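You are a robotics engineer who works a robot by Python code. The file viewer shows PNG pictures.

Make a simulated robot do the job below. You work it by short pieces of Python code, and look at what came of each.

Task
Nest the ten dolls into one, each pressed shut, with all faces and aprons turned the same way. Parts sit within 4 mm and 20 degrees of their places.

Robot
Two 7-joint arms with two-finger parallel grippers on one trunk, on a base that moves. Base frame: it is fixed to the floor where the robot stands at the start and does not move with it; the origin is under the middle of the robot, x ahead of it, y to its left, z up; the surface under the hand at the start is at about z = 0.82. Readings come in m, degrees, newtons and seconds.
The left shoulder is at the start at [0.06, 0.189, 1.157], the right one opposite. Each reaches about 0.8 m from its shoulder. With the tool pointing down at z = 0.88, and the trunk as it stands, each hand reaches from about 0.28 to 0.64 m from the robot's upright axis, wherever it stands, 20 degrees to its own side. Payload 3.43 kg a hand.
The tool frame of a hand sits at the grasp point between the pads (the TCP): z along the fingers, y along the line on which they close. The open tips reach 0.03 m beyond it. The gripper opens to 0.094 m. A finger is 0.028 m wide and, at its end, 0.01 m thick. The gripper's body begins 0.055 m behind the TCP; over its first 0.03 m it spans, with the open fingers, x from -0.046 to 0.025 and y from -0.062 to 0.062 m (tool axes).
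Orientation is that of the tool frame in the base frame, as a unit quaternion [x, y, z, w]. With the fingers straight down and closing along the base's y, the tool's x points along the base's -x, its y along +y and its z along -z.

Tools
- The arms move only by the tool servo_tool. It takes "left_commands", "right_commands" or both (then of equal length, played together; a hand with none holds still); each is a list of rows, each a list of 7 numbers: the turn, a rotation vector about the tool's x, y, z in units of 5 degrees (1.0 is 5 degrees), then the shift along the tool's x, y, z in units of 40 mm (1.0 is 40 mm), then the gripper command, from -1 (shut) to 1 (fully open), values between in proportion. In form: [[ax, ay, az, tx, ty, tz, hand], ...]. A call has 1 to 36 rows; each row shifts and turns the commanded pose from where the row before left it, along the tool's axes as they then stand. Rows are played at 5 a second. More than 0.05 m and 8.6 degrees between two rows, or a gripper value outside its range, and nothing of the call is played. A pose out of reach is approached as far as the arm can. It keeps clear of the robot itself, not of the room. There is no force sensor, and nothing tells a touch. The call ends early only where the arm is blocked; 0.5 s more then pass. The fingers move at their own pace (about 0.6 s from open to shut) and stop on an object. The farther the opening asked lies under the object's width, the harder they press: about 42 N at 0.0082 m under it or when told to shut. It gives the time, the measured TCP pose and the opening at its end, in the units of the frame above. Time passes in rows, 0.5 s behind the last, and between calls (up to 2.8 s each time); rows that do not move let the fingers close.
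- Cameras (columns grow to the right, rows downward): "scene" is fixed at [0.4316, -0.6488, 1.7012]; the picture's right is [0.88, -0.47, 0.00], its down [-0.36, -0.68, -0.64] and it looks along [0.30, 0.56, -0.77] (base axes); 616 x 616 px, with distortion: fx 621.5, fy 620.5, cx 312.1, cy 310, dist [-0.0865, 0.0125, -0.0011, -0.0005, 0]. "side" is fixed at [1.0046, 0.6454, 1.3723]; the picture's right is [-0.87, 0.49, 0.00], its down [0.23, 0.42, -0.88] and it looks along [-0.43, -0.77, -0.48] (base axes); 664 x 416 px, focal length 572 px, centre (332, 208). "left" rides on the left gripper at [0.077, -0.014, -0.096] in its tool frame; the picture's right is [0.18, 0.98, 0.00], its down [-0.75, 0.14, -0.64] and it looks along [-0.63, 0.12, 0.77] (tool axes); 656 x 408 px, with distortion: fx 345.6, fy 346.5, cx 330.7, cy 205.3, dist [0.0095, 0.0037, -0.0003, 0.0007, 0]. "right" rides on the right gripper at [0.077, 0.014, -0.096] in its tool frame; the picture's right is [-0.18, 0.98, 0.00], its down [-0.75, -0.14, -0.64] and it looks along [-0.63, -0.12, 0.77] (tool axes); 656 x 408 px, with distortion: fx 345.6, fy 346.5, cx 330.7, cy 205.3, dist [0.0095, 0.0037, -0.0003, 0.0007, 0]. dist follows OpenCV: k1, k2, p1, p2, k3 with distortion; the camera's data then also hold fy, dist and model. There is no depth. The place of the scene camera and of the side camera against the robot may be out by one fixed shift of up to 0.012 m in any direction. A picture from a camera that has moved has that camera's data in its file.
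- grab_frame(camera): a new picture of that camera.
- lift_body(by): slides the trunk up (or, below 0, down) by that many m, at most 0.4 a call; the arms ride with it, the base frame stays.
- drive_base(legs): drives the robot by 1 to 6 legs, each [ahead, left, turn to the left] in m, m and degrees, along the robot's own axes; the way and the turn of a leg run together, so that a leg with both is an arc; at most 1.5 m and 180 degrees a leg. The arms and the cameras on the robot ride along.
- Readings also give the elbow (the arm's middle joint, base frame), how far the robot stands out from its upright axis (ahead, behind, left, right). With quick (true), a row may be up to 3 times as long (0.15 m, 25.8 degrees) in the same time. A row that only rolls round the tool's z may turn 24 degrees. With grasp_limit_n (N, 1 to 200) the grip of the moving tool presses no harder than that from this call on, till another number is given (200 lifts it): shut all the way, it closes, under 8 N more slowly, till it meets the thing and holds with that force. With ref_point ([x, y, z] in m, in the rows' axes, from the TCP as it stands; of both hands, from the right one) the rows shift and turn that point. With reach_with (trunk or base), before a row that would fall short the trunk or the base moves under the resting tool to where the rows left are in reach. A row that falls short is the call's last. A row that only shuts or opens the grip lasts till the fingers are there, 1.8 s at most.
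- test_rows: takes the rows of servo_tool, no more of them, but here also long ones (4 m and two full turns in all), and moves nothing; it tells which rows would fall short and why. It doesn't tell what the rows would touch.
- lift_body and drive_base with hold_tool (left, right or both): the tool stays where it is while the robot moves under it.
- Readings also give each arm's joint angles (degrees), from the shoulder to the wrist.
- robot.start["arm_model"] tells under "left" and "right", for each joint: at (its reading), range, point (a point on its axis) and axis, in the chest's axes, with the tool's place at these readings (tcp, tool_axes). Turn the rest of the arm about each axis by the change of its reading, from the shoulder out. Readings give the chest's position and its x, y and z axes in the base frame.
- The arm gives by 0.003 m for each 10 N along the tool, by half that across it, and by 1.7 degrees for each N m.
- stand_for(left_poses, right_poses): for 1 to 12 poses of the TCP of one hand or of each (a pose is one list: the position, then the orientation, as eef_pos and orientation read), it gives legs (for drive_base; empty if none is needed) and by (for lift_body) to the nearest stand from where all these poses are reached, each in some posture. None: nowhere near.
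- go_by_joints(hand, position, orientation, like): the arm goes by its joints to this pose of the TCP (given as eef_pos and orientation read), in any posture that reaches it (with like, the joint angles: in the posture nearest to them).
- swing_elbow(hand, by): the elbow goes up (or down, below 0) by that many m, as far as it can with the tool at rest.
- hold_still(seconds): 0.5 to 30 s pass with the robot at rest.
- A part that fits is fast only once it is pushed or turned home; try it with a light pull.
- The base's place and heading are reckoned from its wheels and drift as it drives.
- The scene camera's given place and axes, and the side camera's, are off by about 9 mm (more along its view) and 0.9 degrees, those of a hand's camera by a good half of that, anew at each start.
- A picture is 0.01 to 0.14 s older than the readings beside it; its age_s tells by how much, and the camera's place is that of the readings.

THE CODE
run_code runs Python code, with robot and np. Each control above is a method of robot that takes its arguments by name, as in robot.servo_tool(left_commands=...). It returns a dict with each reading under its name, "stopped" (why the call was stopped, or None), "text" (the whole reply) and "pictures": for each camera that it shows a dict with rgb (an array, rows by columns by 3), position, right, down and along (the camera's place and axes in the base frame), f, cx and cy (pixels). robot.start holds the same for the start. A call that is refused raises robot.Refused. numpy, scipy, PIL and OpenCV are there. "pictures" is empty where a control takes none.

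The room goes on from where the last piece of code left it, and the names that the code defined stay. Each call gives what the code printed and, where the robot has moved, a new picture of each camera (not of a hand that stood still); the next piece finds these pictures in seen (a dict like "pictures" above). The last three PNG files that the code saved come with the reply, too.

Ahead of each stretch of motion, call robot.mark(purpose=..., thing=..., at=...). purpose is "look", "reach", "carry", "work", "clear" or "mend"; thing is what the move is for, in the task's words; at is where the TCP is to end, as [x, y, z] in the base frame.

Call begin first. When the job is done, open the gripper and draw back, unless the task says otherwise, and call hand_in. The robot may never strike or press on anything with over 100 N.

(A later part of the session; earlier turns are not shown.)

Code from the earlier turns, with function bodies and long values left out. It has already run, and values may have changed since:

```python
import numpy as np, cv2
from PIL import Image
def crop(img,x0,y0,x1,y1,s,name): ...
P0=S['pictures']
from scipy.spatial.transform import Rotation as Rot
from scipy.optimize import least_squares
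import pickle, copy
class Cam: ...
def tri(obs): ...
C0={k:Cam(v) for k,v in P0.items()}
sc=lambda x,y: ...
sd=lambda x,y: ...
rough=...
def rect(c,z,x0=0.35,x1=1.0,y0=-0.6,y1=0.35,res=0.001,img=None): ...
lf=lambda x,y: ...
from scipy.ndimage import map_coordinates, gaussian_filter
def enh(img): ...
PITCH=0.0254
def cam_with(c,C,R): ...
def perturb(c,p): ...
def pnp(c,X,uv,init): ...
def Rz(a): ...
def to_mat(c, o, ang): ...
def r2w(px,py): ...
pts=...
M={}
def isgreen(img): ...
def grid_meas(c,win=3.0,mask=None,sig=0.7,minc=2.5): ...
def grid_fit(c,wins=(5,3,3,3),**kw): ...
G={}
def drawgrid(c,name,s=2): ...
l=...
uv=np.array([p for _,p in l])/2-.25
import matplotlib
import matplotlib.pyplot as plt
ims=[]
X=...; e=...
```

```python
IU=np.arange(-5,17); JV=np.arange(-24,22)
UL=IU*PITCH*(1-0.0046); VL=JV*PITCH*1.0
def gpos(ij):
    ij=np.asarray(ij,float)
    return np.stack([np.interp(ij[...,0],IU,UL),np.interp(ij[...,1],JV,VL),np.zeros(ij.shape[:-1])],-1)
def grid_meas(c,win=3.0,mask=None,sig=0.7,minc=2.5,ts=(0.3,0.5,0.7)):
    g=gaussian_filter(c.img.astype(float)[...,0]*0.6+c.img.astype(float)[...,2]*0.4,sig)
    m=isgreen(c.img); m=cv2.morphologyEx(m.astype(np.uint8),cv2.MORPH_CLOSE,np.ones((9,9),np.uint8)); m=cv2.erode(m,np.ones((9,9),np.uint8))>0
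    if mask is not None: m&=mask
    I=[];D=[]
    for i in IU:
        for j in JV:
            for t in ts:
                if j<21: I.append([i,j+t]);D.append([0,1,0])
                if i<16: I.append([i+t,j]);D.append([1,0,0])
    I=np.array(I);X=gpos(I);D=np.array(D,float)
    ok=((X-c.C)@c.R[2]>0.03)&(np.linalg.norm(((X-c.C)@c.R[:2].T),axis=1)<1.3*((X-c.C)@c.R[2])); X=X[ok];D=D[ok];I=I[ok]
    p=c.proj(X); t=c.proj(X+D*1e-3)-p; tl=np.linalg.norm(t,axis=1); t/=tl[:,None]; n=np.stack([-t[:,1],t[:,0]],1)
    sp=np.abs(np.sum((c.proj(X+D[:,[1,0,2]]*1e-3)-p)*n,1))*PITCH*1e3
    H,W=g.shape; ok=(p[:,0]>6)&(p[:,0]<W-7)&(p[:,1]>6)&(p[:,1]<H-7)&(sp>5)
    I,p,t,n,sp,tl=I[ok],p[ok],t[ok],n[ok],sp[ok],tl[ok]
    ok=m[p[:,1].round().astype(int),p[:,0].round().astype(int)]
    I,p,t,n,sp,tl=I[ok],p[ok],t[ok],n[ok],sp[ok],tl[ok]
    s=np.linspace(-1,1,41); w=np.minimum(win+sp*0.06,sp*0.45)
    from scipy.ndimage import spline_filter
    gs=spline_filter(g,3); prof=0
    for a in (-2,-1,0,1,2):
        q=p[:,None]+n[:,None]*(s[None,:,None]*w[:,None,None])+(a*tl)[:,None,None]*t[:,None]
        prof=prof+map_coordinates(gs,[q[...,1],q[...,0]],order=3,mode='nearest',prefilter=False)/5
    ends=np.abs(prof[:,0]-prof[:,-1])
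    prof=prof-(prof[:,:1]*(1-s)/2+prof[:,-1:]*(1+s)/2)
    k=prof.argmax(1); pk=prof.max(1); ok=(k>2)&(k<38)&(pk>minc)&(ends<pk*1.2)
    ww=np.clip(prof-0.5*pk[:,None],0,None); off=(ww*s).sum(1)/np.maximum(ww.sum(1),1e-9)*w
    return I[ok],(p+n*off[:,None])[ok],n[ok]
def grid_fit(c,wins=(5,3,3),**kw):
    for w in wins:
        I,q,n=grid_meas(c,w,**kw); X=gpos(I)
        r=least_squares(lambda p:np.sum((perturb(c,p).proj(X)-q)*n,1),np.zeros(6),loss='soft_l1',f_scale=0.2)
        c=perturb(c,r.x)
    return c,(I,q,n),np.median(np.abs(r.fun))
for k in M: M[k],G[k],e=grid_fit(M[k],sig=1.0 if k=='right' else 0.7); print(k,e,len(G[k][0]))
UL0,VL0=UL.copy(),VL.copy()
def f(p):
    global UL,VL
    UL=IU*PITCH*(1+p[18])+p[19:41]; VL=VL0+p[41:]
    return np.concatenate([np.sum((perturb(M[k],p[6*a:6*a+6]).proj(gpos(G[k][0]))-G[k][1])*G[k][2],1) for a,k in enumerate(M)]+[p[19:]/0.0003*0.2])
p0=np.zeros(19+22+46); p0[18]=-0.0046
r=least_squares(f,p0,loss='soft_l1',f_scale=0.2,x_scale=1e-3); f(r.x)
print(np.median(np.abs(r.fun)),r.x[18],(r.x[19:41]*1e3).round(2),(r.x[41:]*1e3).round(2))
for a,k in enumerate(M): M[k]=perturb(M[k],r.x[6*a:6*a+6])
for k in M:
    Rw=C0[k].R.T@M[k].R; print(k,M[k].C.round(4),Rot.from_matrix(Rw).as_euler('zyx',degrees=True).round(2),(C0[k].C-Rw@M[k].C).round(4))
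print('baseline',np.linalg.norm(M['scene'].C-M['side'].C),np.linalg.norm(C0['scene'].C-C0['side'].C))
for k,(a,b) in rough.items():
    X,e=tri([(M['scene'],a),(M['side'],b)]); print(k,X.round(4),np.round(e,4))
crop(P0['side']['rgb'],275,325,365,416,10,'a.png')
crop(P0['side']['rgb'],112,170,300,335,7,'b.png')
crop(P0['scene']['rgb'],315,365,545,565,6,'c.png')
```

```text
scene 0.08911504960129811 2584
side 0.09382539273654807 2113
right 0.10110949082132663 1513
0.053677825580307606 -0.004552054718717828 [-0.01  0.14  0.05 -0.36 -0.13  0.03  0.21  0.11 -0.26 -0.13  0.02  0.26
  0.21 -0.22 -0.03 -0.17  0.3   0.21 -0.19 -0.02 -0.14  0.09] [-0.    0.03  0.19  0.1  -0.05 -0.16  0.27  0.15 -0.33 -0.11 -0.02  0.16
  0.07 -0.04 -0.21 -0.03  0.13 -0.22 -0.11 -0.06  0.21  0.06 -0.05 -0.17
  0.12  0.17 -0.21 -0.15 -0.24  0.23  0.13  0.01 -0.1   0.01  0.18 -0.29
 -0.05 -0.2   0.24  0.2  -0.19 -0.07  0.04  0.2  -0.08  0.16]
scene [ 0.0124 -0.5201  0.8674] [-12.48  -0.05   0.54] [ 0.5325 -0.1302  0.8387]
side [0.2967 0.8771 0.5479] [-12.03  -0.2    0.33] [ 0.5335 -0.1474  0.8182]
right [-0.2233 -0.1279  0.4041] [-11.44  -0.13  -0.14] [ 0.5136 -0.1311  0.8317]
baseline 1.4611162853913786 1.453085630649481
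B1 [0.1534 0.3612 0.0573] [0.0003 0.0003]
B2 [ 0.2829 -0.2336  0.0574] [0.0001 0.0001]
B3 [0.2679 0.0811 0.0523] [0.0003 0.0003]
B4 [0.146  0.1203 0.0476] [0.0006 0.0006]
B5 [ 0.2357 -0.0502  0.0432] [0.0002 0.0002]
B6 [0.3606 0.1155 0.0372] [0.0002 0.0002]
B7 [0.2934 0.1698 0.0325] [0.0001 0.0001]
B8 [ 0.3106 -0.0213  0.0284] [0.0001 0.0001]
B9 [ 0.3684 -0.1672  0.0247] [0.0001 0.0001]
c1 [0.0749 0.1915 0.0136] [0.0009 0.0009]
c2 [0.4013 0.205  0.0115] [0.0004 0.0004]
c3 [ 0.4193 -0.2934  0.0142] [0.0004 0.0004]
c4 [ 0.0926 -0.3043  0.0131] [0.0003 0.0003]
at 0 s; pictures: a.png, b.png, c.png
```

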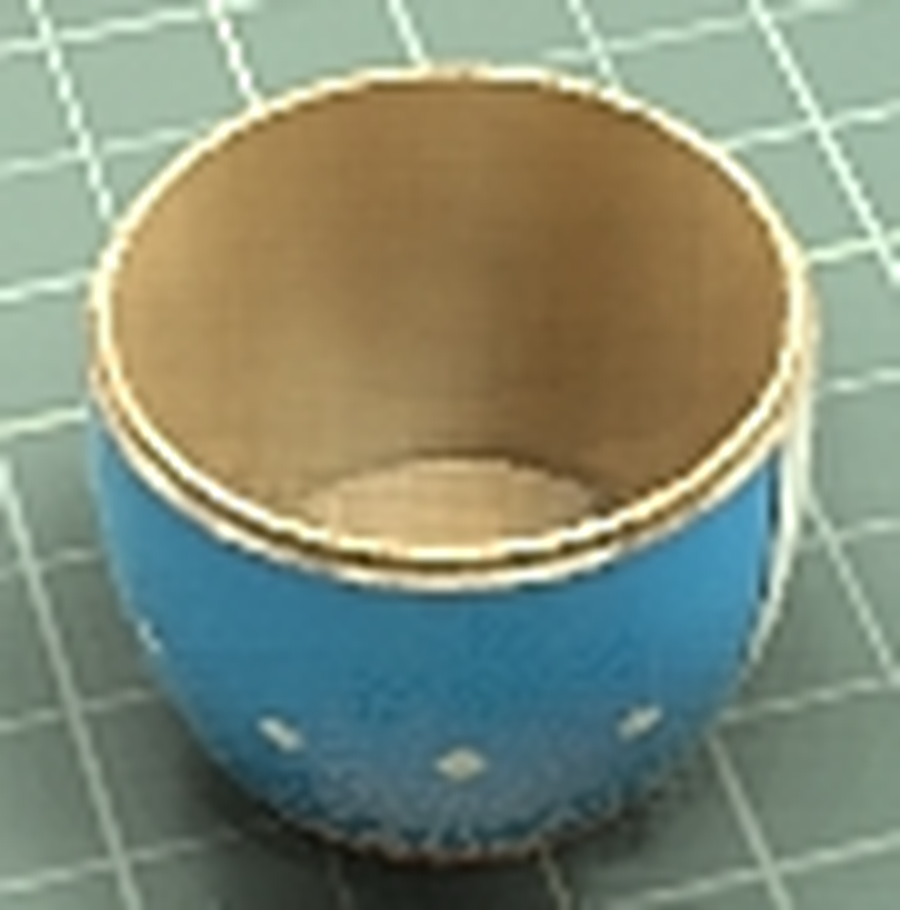

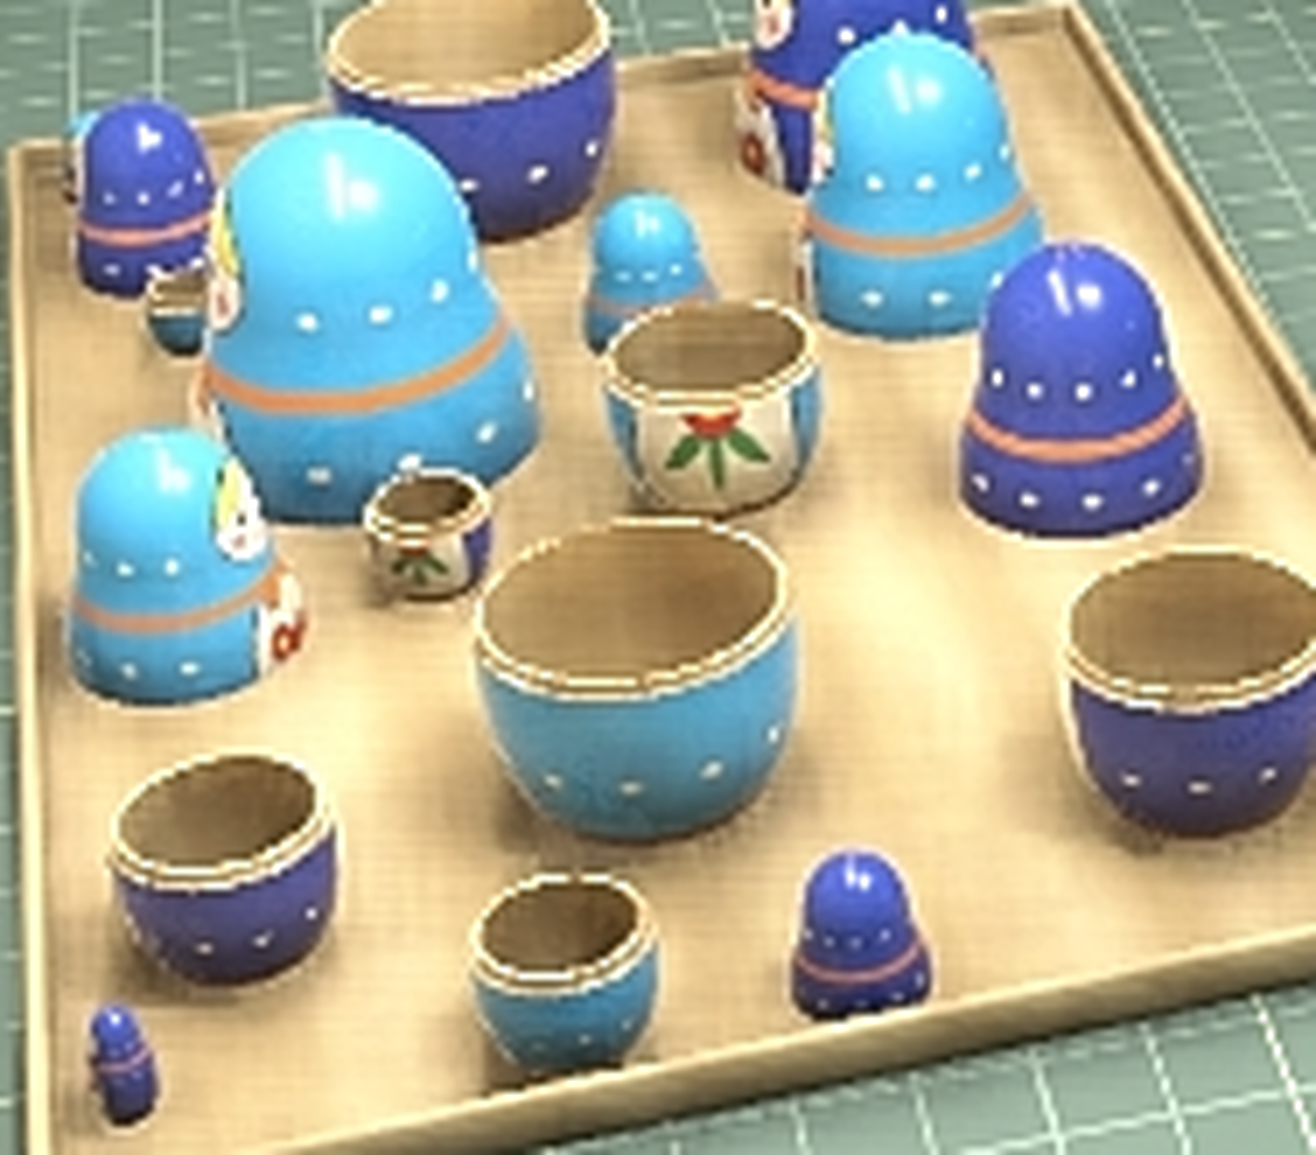

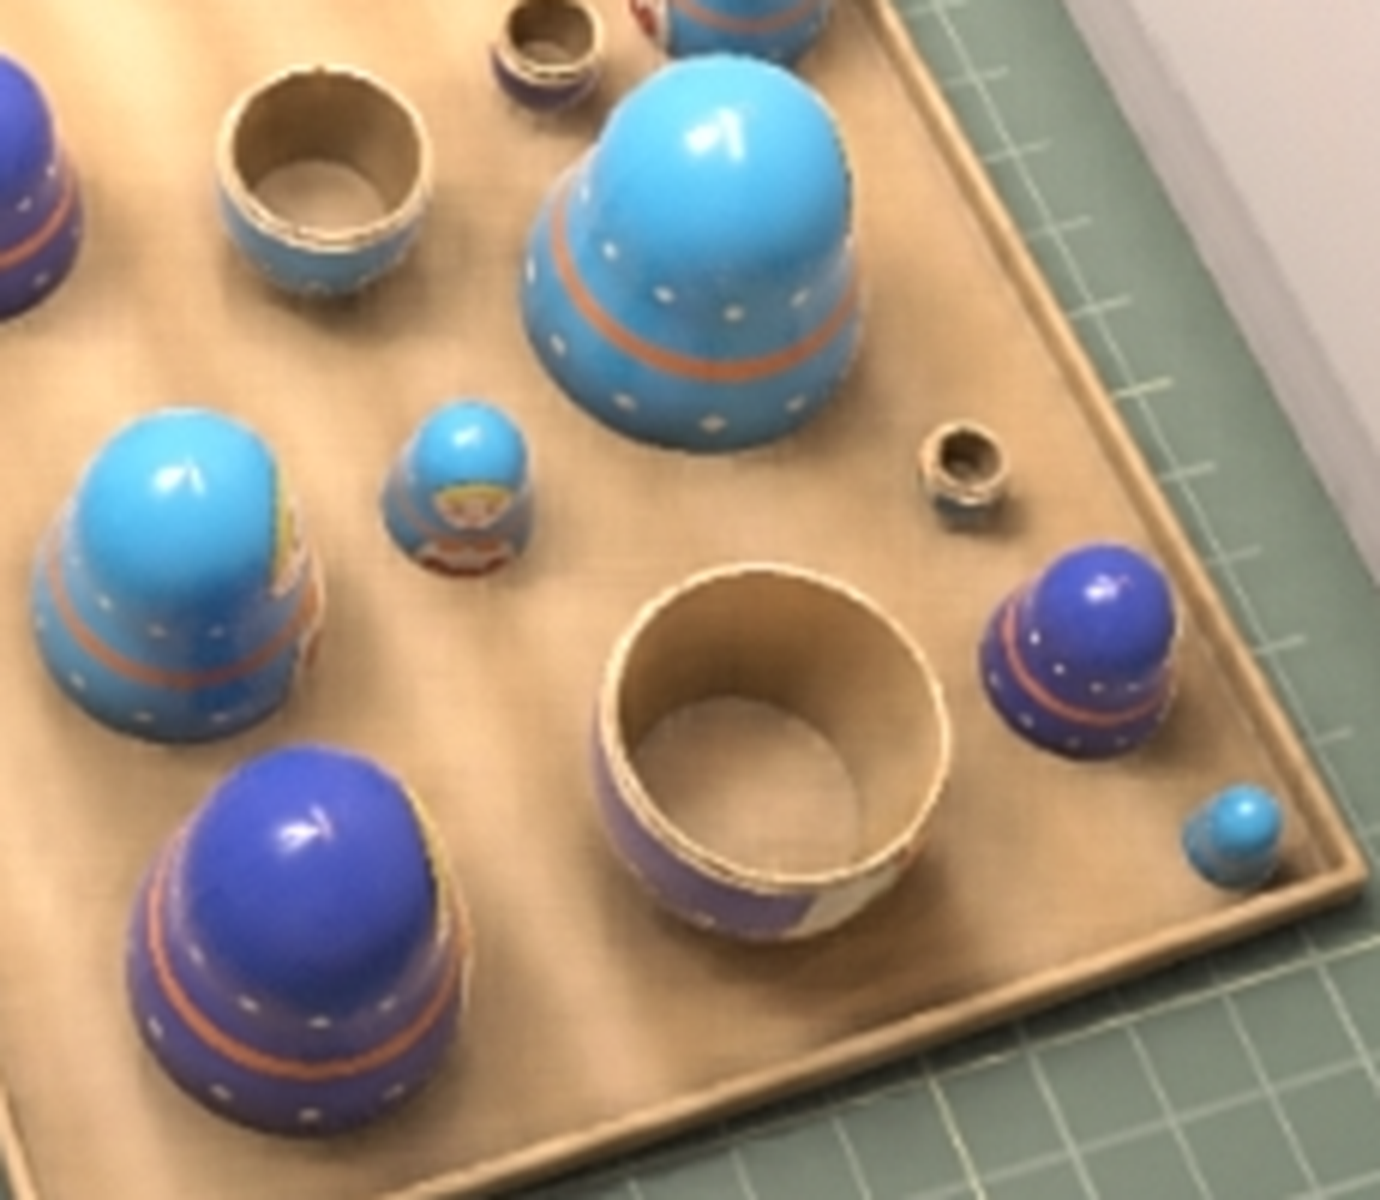

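```python
from scipy.interpolate import CubicSpline
ZT=0.004
apex={'T1':(sc(655,615),sd(245,235)),'T2':(sc(440,960),sd(542,98)),'T3':(sc(378,790),sd(568,185)),'T4':(sc(268,600),sd(662,303)),'T5':(sc(665,497),sd(140,410)),
'T6':(sc(843,848),sd(131,220)),'T7':(sc(521,770),sd(416,273)),'T8':(sc(324,330),sd(536,648)),'T9':(sc(908,957),sd(100,226)),'D10':(sc(561,288),sd(114,737))}
parts={}
for k,(a,b) in apex.items():
    X,e=tri([(M['scene'],a),(M['side'],b)]); print(k,X.round(4),np.round(e,4))
    parts[k]=dict(kind='T' if k[0]=='T' else 'D',x=X[0],y=X[1],z=ZT,H=X[2]-ZT,R=(X[2]-ZT)*(0.46 if k[0]=='T' else 0.27))
for k in range(1,10):
    X,e=tri([(M['scene'],rough['B%d'%k][0]),(M['side'],rough['B%d'%k][1])]); z=0 if k==1 else ZT
    parts['B%d'%k]=dict(kind='B',x=X[0],y=X[1],z=z,H=X[2]-z-0.003,R=parts['T%d'%k]['R'])
TK={'T':np.array([0,.15,.3,.42,.54,.66,.8,.92,1.]),'B':np.array([0,.25,.5,.75,1.]),'D':np.array([0,.15,.3,.45,.6,.72,.85,.94,1.])}
SH={'T':np.array([1,.98,.9,.8,.72,.69,.62,.42,0]),'B':np.array([.62,.8,.92,.985,1.]),'D':np.array([.62,.87,.99,1,.88,.73,.66,.45,0])}
def prof(kind,t,sh=None,d=False):
    cs=CubicSpline(TK[kind],(SH[kind] if sh is None else sh)**2)
    r=np.sqrt(np.maximum(cs(t),1e-10))
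    return (r,cs(t,1)/(2*r)) if d else r
def axes(p):
    return Rot.from_rotvec([p.get('ax',0),p.get('ay',0),0]).as_matrix()
def surf(p,t,ph,sh=None,dr=0,dz=0):
    r=prof(p['kind'],t,sh)*p['R']+dr
    X=np.stack([r*np.cos(ph),r*np.sin(ph),t*p['H']+dz+0*ph],-1)
    return X@axes(p).T+[p['x'],p['y'],p['z']]
def pmask(c,p,s=1):
    H,W=c.img.shape[:2]; m=np.zeros((H*s,W*s),np.uint8); ph=np.linspace(0,2*np.pi,48,endpoint=False)
    ts=np.sin(np.linspace(0,np.pi/2,24)); prev=None
    for t in ts:
        X=surf(p,np.full(48,t),ph,dr=0)
        if ((X-c.C)@c.R[2]).min()<0.02: prev=None; continue
        q=(c.proj(X)+.5)*s-.5
        if np.abs(q).max()>5000*s: prev=None; continue
        if prev is not None: cv2.fillConvexPoly(m,cv2.convexHull((np.vstack([q,prev])*16).astype(np.int32)),1,shift=4)
        prev=q
    if p['kind']=='B' and prev is not None:
        q=(c.proj(surf(p,np.ones(48),ph,dr=-0.0015,dz=0.0035))+.5)*s-.5
        cv2.fillConvexPoly(m,cv2.convexHull((np.vstack([q,prev])*16).astype(np.int32)),1,shift=4)
    return m
def contour(c,p,n=60):
    # returns t,phi of outline points, and image normals
    Cl=axes(p).T@(c.C-[p['x'],p['y'],p['z']]); rho=np.hypot(*Cl[:2]); pc=np.arctan2(Cl[1],Cl[0])
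    t=np.linspace(0.002,0.9995,1500); r,dr=prof(p['kind'],t,d=True); r=r*p['R']; dr=dr*p['R']/p['H']
    cs=(r+dr*(Cl[2]-t*p['H']))/rho; ok=np.abs(cs)<=1; a=np.arccos(cs[ok]); t1=t[ok]; d1=dr[ok]
    T=np.r_[t1,t1]; PH=np.r_[pc+a,pc-a]; N=np.stack([np.cos(PH),np.sin(PH),-np.r_[d1,d1]],1)
    ph=pc+np.linspace(-np.pi/2,np.pi/2,200)
    T=np.r_[T,np.zeros(200)];PH=np.r_[PH,ph];N=np.vstack([N,np.stack([np.cos(ph),np.sin(ph),0*ph],1)])
    X=surf(p,T,PH); q=c.proj(X); N=N@axes(p).T
    nn=c.proj(X+N/np.linalg.norm(N,axis=1)[:,None]*1e-4)-q
    tg=c.proj(surf(p,T[-200:],PH[-200:]+1e-3))-q[-200:]; n2=np.stack([-tg[:,1],tg[:,0]],1); nn[-200:]=n2*np.sign(np.sum(n2*nn[-200:],1))[:,None]
    nn/=np.linalg.norm(nn,axis=1)[:,None]
    _,idx=np.unique(np.round(q/1.5).astype(int),axis=0,return_index=True)
    return T[idx],PH[idx],q[idx],nn[idx]
def inimg(c,q,b=3):
    H,W=c.img.shape[:2]; return (q[:,0]>b)&(q[:,0]<W-1-b)&(q[:,1]>b)&(q[:,1]<H-1-b)
def at(m,q,s=1):
    q=((q+.5)*s-.5).round().astype(int); return m[np.clip(q[:,1],0,m.shape[0]-1),np.clip(q[:,0],0,m.shape[1]-1)]
def occl(c,name,PP,grow=2):
    p=PP[name]; d=np.hypot(p['x']-c.C[0],p['y']-c.C[1]); m=np.zeros(c.img.shape[:2],np.uint8)
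    key=tuple(c.C.round(6))
    for k,o in PP.items():
        if k!=name and np.hypot(o['x']-c.C[0],o['y']-c.C[1])<d:
            kk=(key,k,round(o['x'],4),round(o['y'],4),round(o['z'],4),round(o['R'],4))
            if kk not in _mc: _mc[kk]=pmask(c,o)
            m|=_mc[kk]
    return cv2.dilate(m,np.ones((2*grow+1,2*grow+1),np.uint8))>0
_mc={}
def samp(c,q):
    f=c.img.astype(np.float32)
    return cv2.remap(f,q[...,0].astype(np.float32),q[...,1].astype(np.float32),cv2.INTER_CUBIC,borderMode=cv2.BORDER_REPLICATE)
def edge_blue(c,q,n,win,w=1.6,minc=25):
    # edge from blue (inside) to anything else (outside)
    s=np.arange(-win-w-1,win+w+1.01,0.25); I=samp(c,q[:,None]+n[:,None]*s[None,:,None])
    b=I[...,2]-I[...,0]; k=int(round(w/0.25)); g=b[:,:-2*k]-b[:,2*k:]; sg=s[k:-k]
    g=np.where(np.abs(sg)[None]<=win,g,-1e3); j=g.argmax(1); ar=np.arange(len(q)); gm=g[ar,j]
    ci=I[ar,j]; co=I[ar,j+2*k]; d=ci-co
    pr=np.sum((I-co[:,None])*d[:,None],2)/np.maximum(np.sum(d*d,1),1)[:,None]
    idx=j[:,None]+np.arange(2*k+1)[None]; v=np.clip(pr[ar[:,None],idx],-.3,1.3)
    off=s[j]+(v.sum(1)-.5*(v[:,0]+v[:,-1]))*0.25
    ok=(gm>minc)&(ci[:,2]-ci[:,0]>8)&(np.abs(off)<win)
    return off,ok
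def sil_meas(c,name,PP,win,bad=None,w=1.6):
    p=PP[name]; T,PH,q,n=contour(c,p); own=pmask(c,p,3); oc=occl(c,name,PP)
    if bad is not None: oc=oc|bad
    ok=inimg(c,q)&(at(own,q+n*1.0,3)==0)&~at(oc,q)
    if p['kind']=='B': ok&=(T<0.93)
    T,PH,q,n=T[ok],PH[ok],q[ok],n[ok]
    if len(T)==0: return T,PH,q,n
    off,ok=edge_blue(c,q,n,win,w)
    return T[ok],PH[ok],(q+n*off[:,None])[ok],n[ok]
tops=['T%d'%k for k in range(1,10)]
for it,win in enumerate((5,3,2,1.5,1.5)):
    ms=[(k,c,sil_meas(M[c],k,parts,win,w=2.5 if c=='right' else 1.6)) for k in tops for c in M if not (c=='right' and k not in('T2','T3','T4'))]
    def unp(p):
        PP={k:dict(parts[k],x=p[4*i],y=p[4*i+1],H=p[4*i+2],R=p[4*i+3],z=p[36]) for i,k in enumerate(tops)}
        return PP,np.r_[1,p[37:44],0]
    def f(p):
        PP,sh=unp(p)
        return np.concatenate([np.sum((M[c].proj(surf(PP[k],m[0],m[1],sh))-m[2])*m[3],1) for k,c,m in ms if len(m[0])]+[[(p[36]-ZT)*100]])
    p0=np.r_[np.ravel([[parts[k][a] for a in 'xyHR'] for k in tops]),parts['T1']['z'],SH['T'][1:-1]]
    r=least_squares(f,p0,loss='soft_l1',f_scale=0.25,x_scale=np.r_[np.full(37,1e-3),np.full(7,.02)],max_nfev=15)
    PP,SH['T']=unp(r.x); parts.update(PP); print(it,len(r.fun),np.median(np.abs(r.fun)),r.x[36],SH['T'].round(3))
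for k in tops: print(k,{a:round(parts[k][a]*1e3,1) for a in 'xyzHR'},round(parts[k]['H']/parts[k]['R'],3))
def overlay(c,PP,box,s,name,names=None,pts=None):
    x0,y0,x1,y1=box; im=np.array(Image.fromarray(c.img[y0:y1,x0:x1]).resize(((x1-x0)*s,(y1-y0)*s),Image.BICUBIC))
    for k in (names or PP):
        p=PP[k]
        if (np.array([p['x'],p['y'],p['z']])-c.C)@c.R[2]<0.04: continue
        q=contour(c,p)[2]
        if p['kind']=='B':
            ph=np.linspace(0,2*np.pi,70); q=np.vstack([q,c.proj(surf(p,np.ones(70),ph))])
            if 'rl' in p: q=np.vstack([q,c.proj(surf(p,np.ones(70),ph,dr=p['rl']-p['R'],dz=p['hl']))])
        for u in q:
            if np.abs(u).max()<3000: cv2.circle(im,(int((u[0]+.5-x0)*s),int((u[1]+.5-y0)*s)),1,(255,0,0),-1)
    if pts is not None:
        for u in pts: cv2.circle(im,(int((u[0]+.5-x0)*s),int((u[1]+.5-y0)*s)),1,(0,200,0),-1)
    if name: Image.fromarray(im).save(name)
    return im
overlay(M['scene'],parts,(260,260,545,565),4,'a.png'); overlay(M['side'],parts,(112,145,365,416),5,'b.png')
```

```text
T1 [ 0.3205 -0.099   0.096 ] [0.0021 0.0021]
T2 [ 0.1658 -0.2351  0.089 ] [0.0013 0.0013]
T3 [ 0.1668 -0.1449  0.0792] [0.0005 0.0005]
T4 [ 0.1454 -0.0246  0.0713] [0.0014 0.0014]
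T5 [ 0.3699 -0.0122  0.0616] [0.0007 0.0007]
T6 [ 0.375  -0.2224  0.0544] [0.001 0.001]
T7 [ 0.2441 -0.1376  0.0462] [0.0005 0.0005]
T8 [0.2331 0.1701 0.0373] [0.0009 0.0009]
T9 [ 0.393  -0.2734  0.0296] [0.0004 0.0004]
D10 [0.3839 0.1701 0.0309] [0.0005 0.0005]
0 1406 0.2839129671976399 0.00426264750495532 [1.    0.906 0.869 0.802 0.74  0.731 0.664 0.482 0.   ]
1 1331 0.24129950976089573 0.004231754726353757 [1.    0.873 0.832 0.807 0.746 0.731 0.662 0.489 0.   ]
2 1268 0.21252439769284875 0.0041241291611200095 [1.    0.921 0.815 0.805 0.753 0.736 0.665 0.495 0.   ]
3 1285 0.2119681867366732 0.004132623124392452 [1.    0.926 0.827 0.805 0.753 0.736 0.665 0.497 0.   ]
4 1287 0.19882354331929458 0.004063792853526162 [1.    0.932 0.829 0.805 0.75  0.736 0.667 0.498 0.   ]
T1 {'x': np.float64(323.5), 'y': np.float64(-98.0), 'z': np.float64(4.1), 'H': np.float64(92.3), 'R': np.float64(43.9)} 2.102
T2 {'x': np.float64(167.8), 'y': np.float64(-239.7), 'z': np.float64(4.1), 'H': np.float64(84.4), 'R': np.float64(39.0)} 2.166
T3 {'x': np.float64(167.0), 'y': np.float64(-145.3), 'z': np.float64(4.1), 'H': np.float64(76.5), 'R': np.float64(34.7)} 2.202
T4 {'x': np.float64(146.0), 'y': np.float64(-24.0), 'z': np.float64(4.1), 'H': np.float64(65.6), 'R': np.float64(31.5)} 2.085
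T5 {'x': np.float64(371.7), 'y': np.float64(-9.8), 'z': np.float64(4.1), 'H': np.float64(58.1), 'R': np.float64(27.1)} 2.145
T6 {'x': np.float64(377.5), 'y': np.float64(-222.0), 'z': np.float64(4.1), 'H': np.float64(49.8), 'R': np.float64(22.8)} 2.182
T7 {'x': np.float64(245.3), 'y': np.float64(-138.0), 'z': np.float64(4.1), 'H': np.float64(41.3), 'R': np.float64(19.2)} 2.148
T8 {'x': np.float64(233.6), 'y': np.float64(172.7), 'z': np.float64(4.1), 'H': np.float64(33.0), 'R': np.float64(14.9)} 2.215
T9 {'x': np.float64(394.7), 'y': np.float64(-274.1), 'z': np.float64(4.1), 'H': np.float64(24.3), 'R': np.float64(10.8)} 2.239
at 0 s; pictures: a.png, b.png
```

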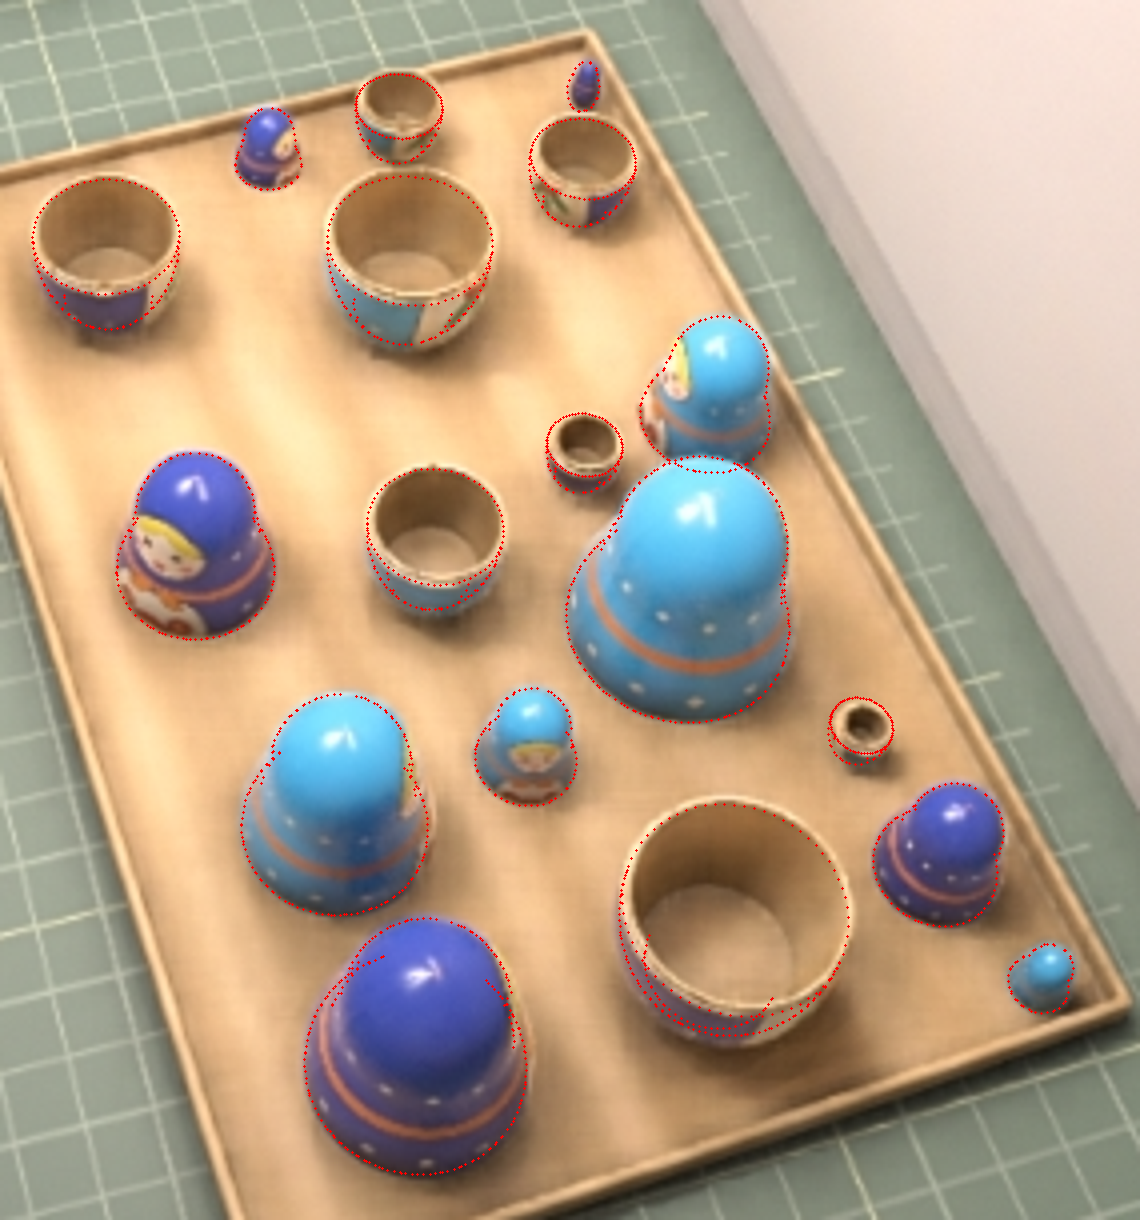

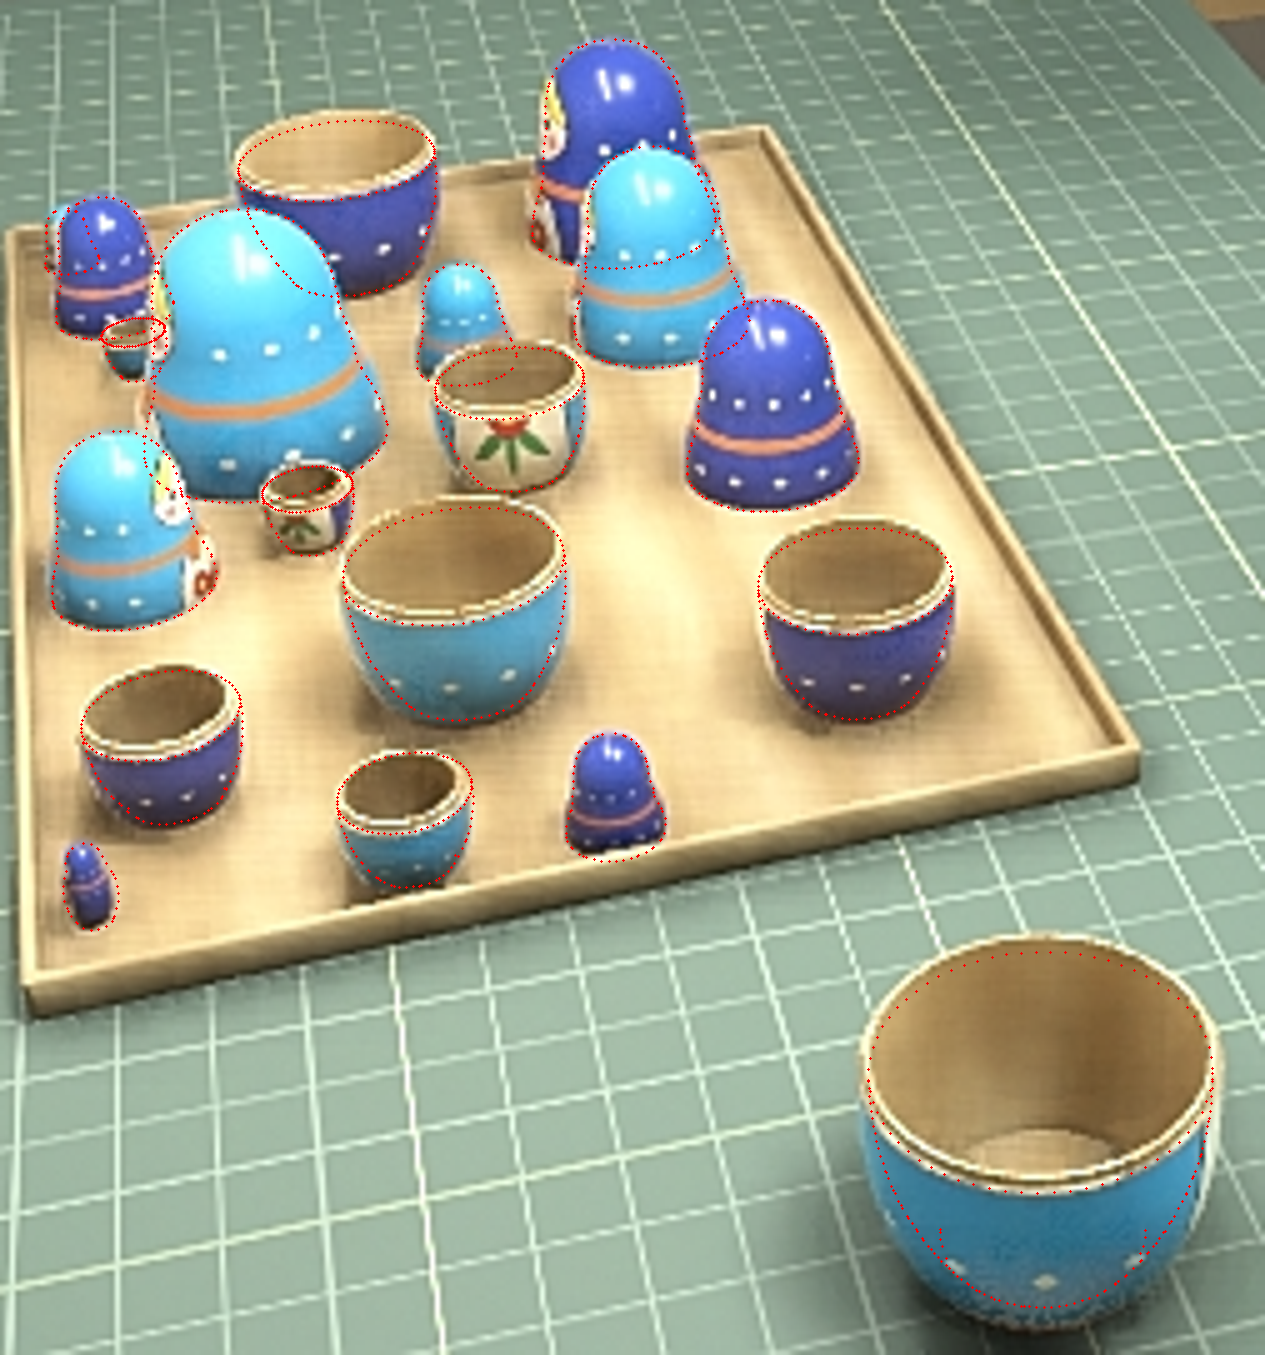

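```python
def ridge(c,q,n,win,w=1.3):
    s=np.arange(-win-w,win+w+.01,0.1); I=samp(c,q[:,None]+n[:,None]*s[None,:,None]).mean(2)
    k=int(round(w/0.1)); g=2*I[:,k:-k]-I[:,:-2*k]-I[:,2*k:]; j=g.argmax(1); ar=np.arange(len(q))
    return s[k:-k][j],(g[ar,j]>20)&(j>0)&(j<g.shape[1]-1)
def circ(p,r,h,ph):
    return np.stack([r*np.cos(ph),r*np.sin(ph),h+0*ph],-1)@axes(p).T+[p['x'],p['y'],p['z']]
def circ_pts(c,p,r,h,n=90):
    ph=np.linspace(0,2*np.pi,n,endpoint=False); q=c.proj(circ(p,r,h,ph)); tg=c.proj(circ(p,r,h,ph+1e-3))-q
    nn=np.stack([-tg[:,1],tg[:,0]],1); nn/=np.linalg.norm(nn,axis=1)[:,None]
    nn*=np.sign(np.sum(nn*(c.proj(circ(p,r+1e-4,h,ph))-q),1))[:,None]
    Cl=axes(p).T@(c.C-[p['x'],p['y'],p['z']]); rel=np.cos(ph-np.arctan2(Cl[1],Cl[0]))
    return ph,q,nn,rel
bots=['B%d'%k for k in range(1,10)]
for i,k in enumerate(bots):
    parts[k]['R']=0.045-0.00425*i; parts[k]['rl']=parts[k]['R']-0.0024; parts[k]['hl']=0.0035
def bot_meas(c,k,PP,win):
    p=PP[k]; oc=occl(c,k,PP); npt=int(np.clip(p['R']*c.fx/np.linalg.norm(c.C-[p['x'],p['y'],0])*4,24,200))
    ph,q,n,rel=circ_pts(c,p,p['rl'],p['H']+p['hl'],npt); off,ok=ridge(c,q,n,min(win,1.2)); ok&=inimg(c,q)&~at(oc,q)
    A=(ph[ok],(q+n*off[:,None])[ok],n[ok])
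    ph,q,n,rel=circ_pts(c,p,p['R'],p['H'],npt); off,ok=edge_blue(c,q,-n,win,w=1.0); ok&=inimg(c,q)&~at(oc,q)&(rel>0.45)
    B=(ph[ok],(q-n*off[:,None])[ok],n[ok])
    return A,B,sil_meas(c,k,PP,win+.5)
def bot_res(c,p,m,sh=None):
    A,B,Cc=m
    return np.r_[np.sum((c.proj(circ(p,p['rl'],p['H']+p['hl'],A[0]))-A[1])*A[2],1),np.sum((c.proj(circ(p,p['R'],p['H'],B[0]))-B[1])*B[2],1),
       0.5*np.sum((c.proj(surf(p,Cc[0],Cc[1],sh))-Cc[2])*Cc[3],1) if len(Cc[0]) else []]
for it,win in enumerate((2,2,1.5,1.2,1.2)):
    ms=[(k,c,bot_meas(M[c],k,parts,win)) for k in bots for c in ('scene','side')]
    def unp(p):
        PP={k:dict(parts[k],x=p[4*i],y=p[4*i+1],H=p[4*i+2],R=p[4*i+3],rl=p[4*i+3]-p[36],hl=p[37]) for i,k in enumerate(bots)}
        return PP,np.r_[p[38:42],1]
    def f(p):
        PP,sh=unp(p)
        return np.concatenate([bot_res(M[c],PP[k],m,sh) for k,c,m in ms]+[np.diff(sh,3)*20])
    p0=np.r_[np.ravel([[parts[k][a] for a in 'xyHR'] for k in bots]),parts['B1']['R']-parts['B1']['rl'],parts['B1']['hl'],SH['B'][:-1]]
    r=least_squares(f,p0,loss='soft_l1',f_scale=0.25,x_scale=np.r_[np.full(38,1e-3),np.full(4,.02)],max_nfev=15)
    PP,SH['B']=unp(r.x); parts.update(PP); print(it,len(r.fun),np.median(np.abs(r.fun)),r.x[36:38],SH['B'].round(3))
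for k in bots: print(k,{a:round(float(parts[k][a]*1e3),1) for a in 'xyzHR'})
def unwrap(c,k,PP,W=540,Hh=70,useocc=True):
    p=PP[k]; ph,t=np.meshgrid(np.radians(np.linspace(-180,180,W,endpoint=False)),np.linspace(0.9 if p['kind']!='B' else 1,0,Hh))
    X=surf(p,t,ph); r,dr=prof(p['kind'],t,d=True); N=np.stack([np.cos(ph),np.sin(ph),-dr*p['R']/p['H']],-1); N/=np.linalg.norm(N,axis=-1,keepdims=True); N=N@axes(p).T
    v=c.C-X; v/=np.linalg.norm(v,axis=-1,keepdims=True); cs=np.sum(v*N,-1); q=c.proj(X)
    im=samp(c,q); vis=(cs>0.08)&inimg(c,q.reshape(-1,2)).reshape(cs.shape)
    if useocc: vis&=~at(occl(c,k,PP,0),q.reshape(-1,2)).reshape(cs.shape)
    return np.clip(im,0,255),vis,cs
def strip(names,cams,PP,name,W=540,Hh=70):
    rows=[]
    for k in names:
        row=[]
        for c in cams:
            im,vis,_=unwrap(c,k,PP,W,Hh); im=(im*vis[...,None]).astype(np.uint8); im=np.vstack([im,np.full((14,W,3),60,np.uint8)])
            for a in range(-180,180,30):
                x=int((a+180)/360*W); cv2.line(im,(x,Hh),(x,Hh+5),(255,255,255)); cv2.putText(im,str(a),(x+2,Hh+12),0,0.33,(255,255,0))
            if 'yaw' in PP[k]:
                x=int(((PP[k]['yaw']+180)%360)/360*W); cv2.line(im,(x,0),(x,8),(255,0,0),2); cv2.line(im,(x,Hh-5),(x,Hh+5),(255,0,0),2)
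            cv2.putText(im,k,(2,14),0,0.5,(255,255,255)); row.append(im)
        rows.append(np.hstack(row))
    Image.fromarray(np.vstack(rows)).save(name)
strip(tops+['D10'],[M['scene'],M['side']],parts,'a.png',720,100); strip(bots,[M['scene'],M['side']],parts,'b.png',720,80)
overlay(M['side'],parts,(112,145,365,416),5,'c.png',bots)
```

```text
0 1517 0.1764770622011644 [0.00177235 0.00419671] [0.679 0.866 0.958 1.    1.   ]
1 1632 0.14830124426714789 [0.00174591 0.00449472] [0.692 0.88  0.955 0.996 1.   ]
2 1620 0.14249305982796034 [0.00165814 0.00467463] [0.695 0.884 0.958 1.001 1.   ]
3 1614 0.15094799011392804 [0.00171136 0.00462688] [0.693 0.883 0.959 1.001 1.   ]
4 1616 0.13591815237336 [0.00172751 0.00462399] [0.693 0.882 0.958 0.999 1.   ]
B1 {'x': 153.8, 'y': 361.7, 'z': 0.0, 'H': 55.8, 'R': 44.1}
B2 {'x': 283.4, 'y': -232.8, 'z': 4.0, 'H': 51.3, 'R': 39.9}
B3 {'x': 268.4, 'y': 82.2, 'z': 4.0, 'H': 46.1, 'R': 35.7}
B4 {'x': 146.1, 'y': 120.3, 'z': 4.0, 'H': 41.2, 'R': 31.6}
B5 {'x': 236.4, 'y': -50.0, 'z': 4.0, 'H': 35.7, 'R': 27.4}
B6 {'x': 361.4, 'y': 116.4, 'z': 4.0, 'H': 30.4, 'R': 23.2}
B7 {'x': 294.5, 'y': 171.8, 'z': 4.0, 'H': 25.1, 'R': 18.9}
B8 {'x': 311.4, 'y': -21.0, 'z': 4.0, 'H': 20.0, 'R': 14.8}
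B9 {'x': 369.2, 'y': -167.8, 'z': 4.0, 'H': 14.9, 'R': 10.6}
at 0 s; pictures: a.png, b.png, c.png
```

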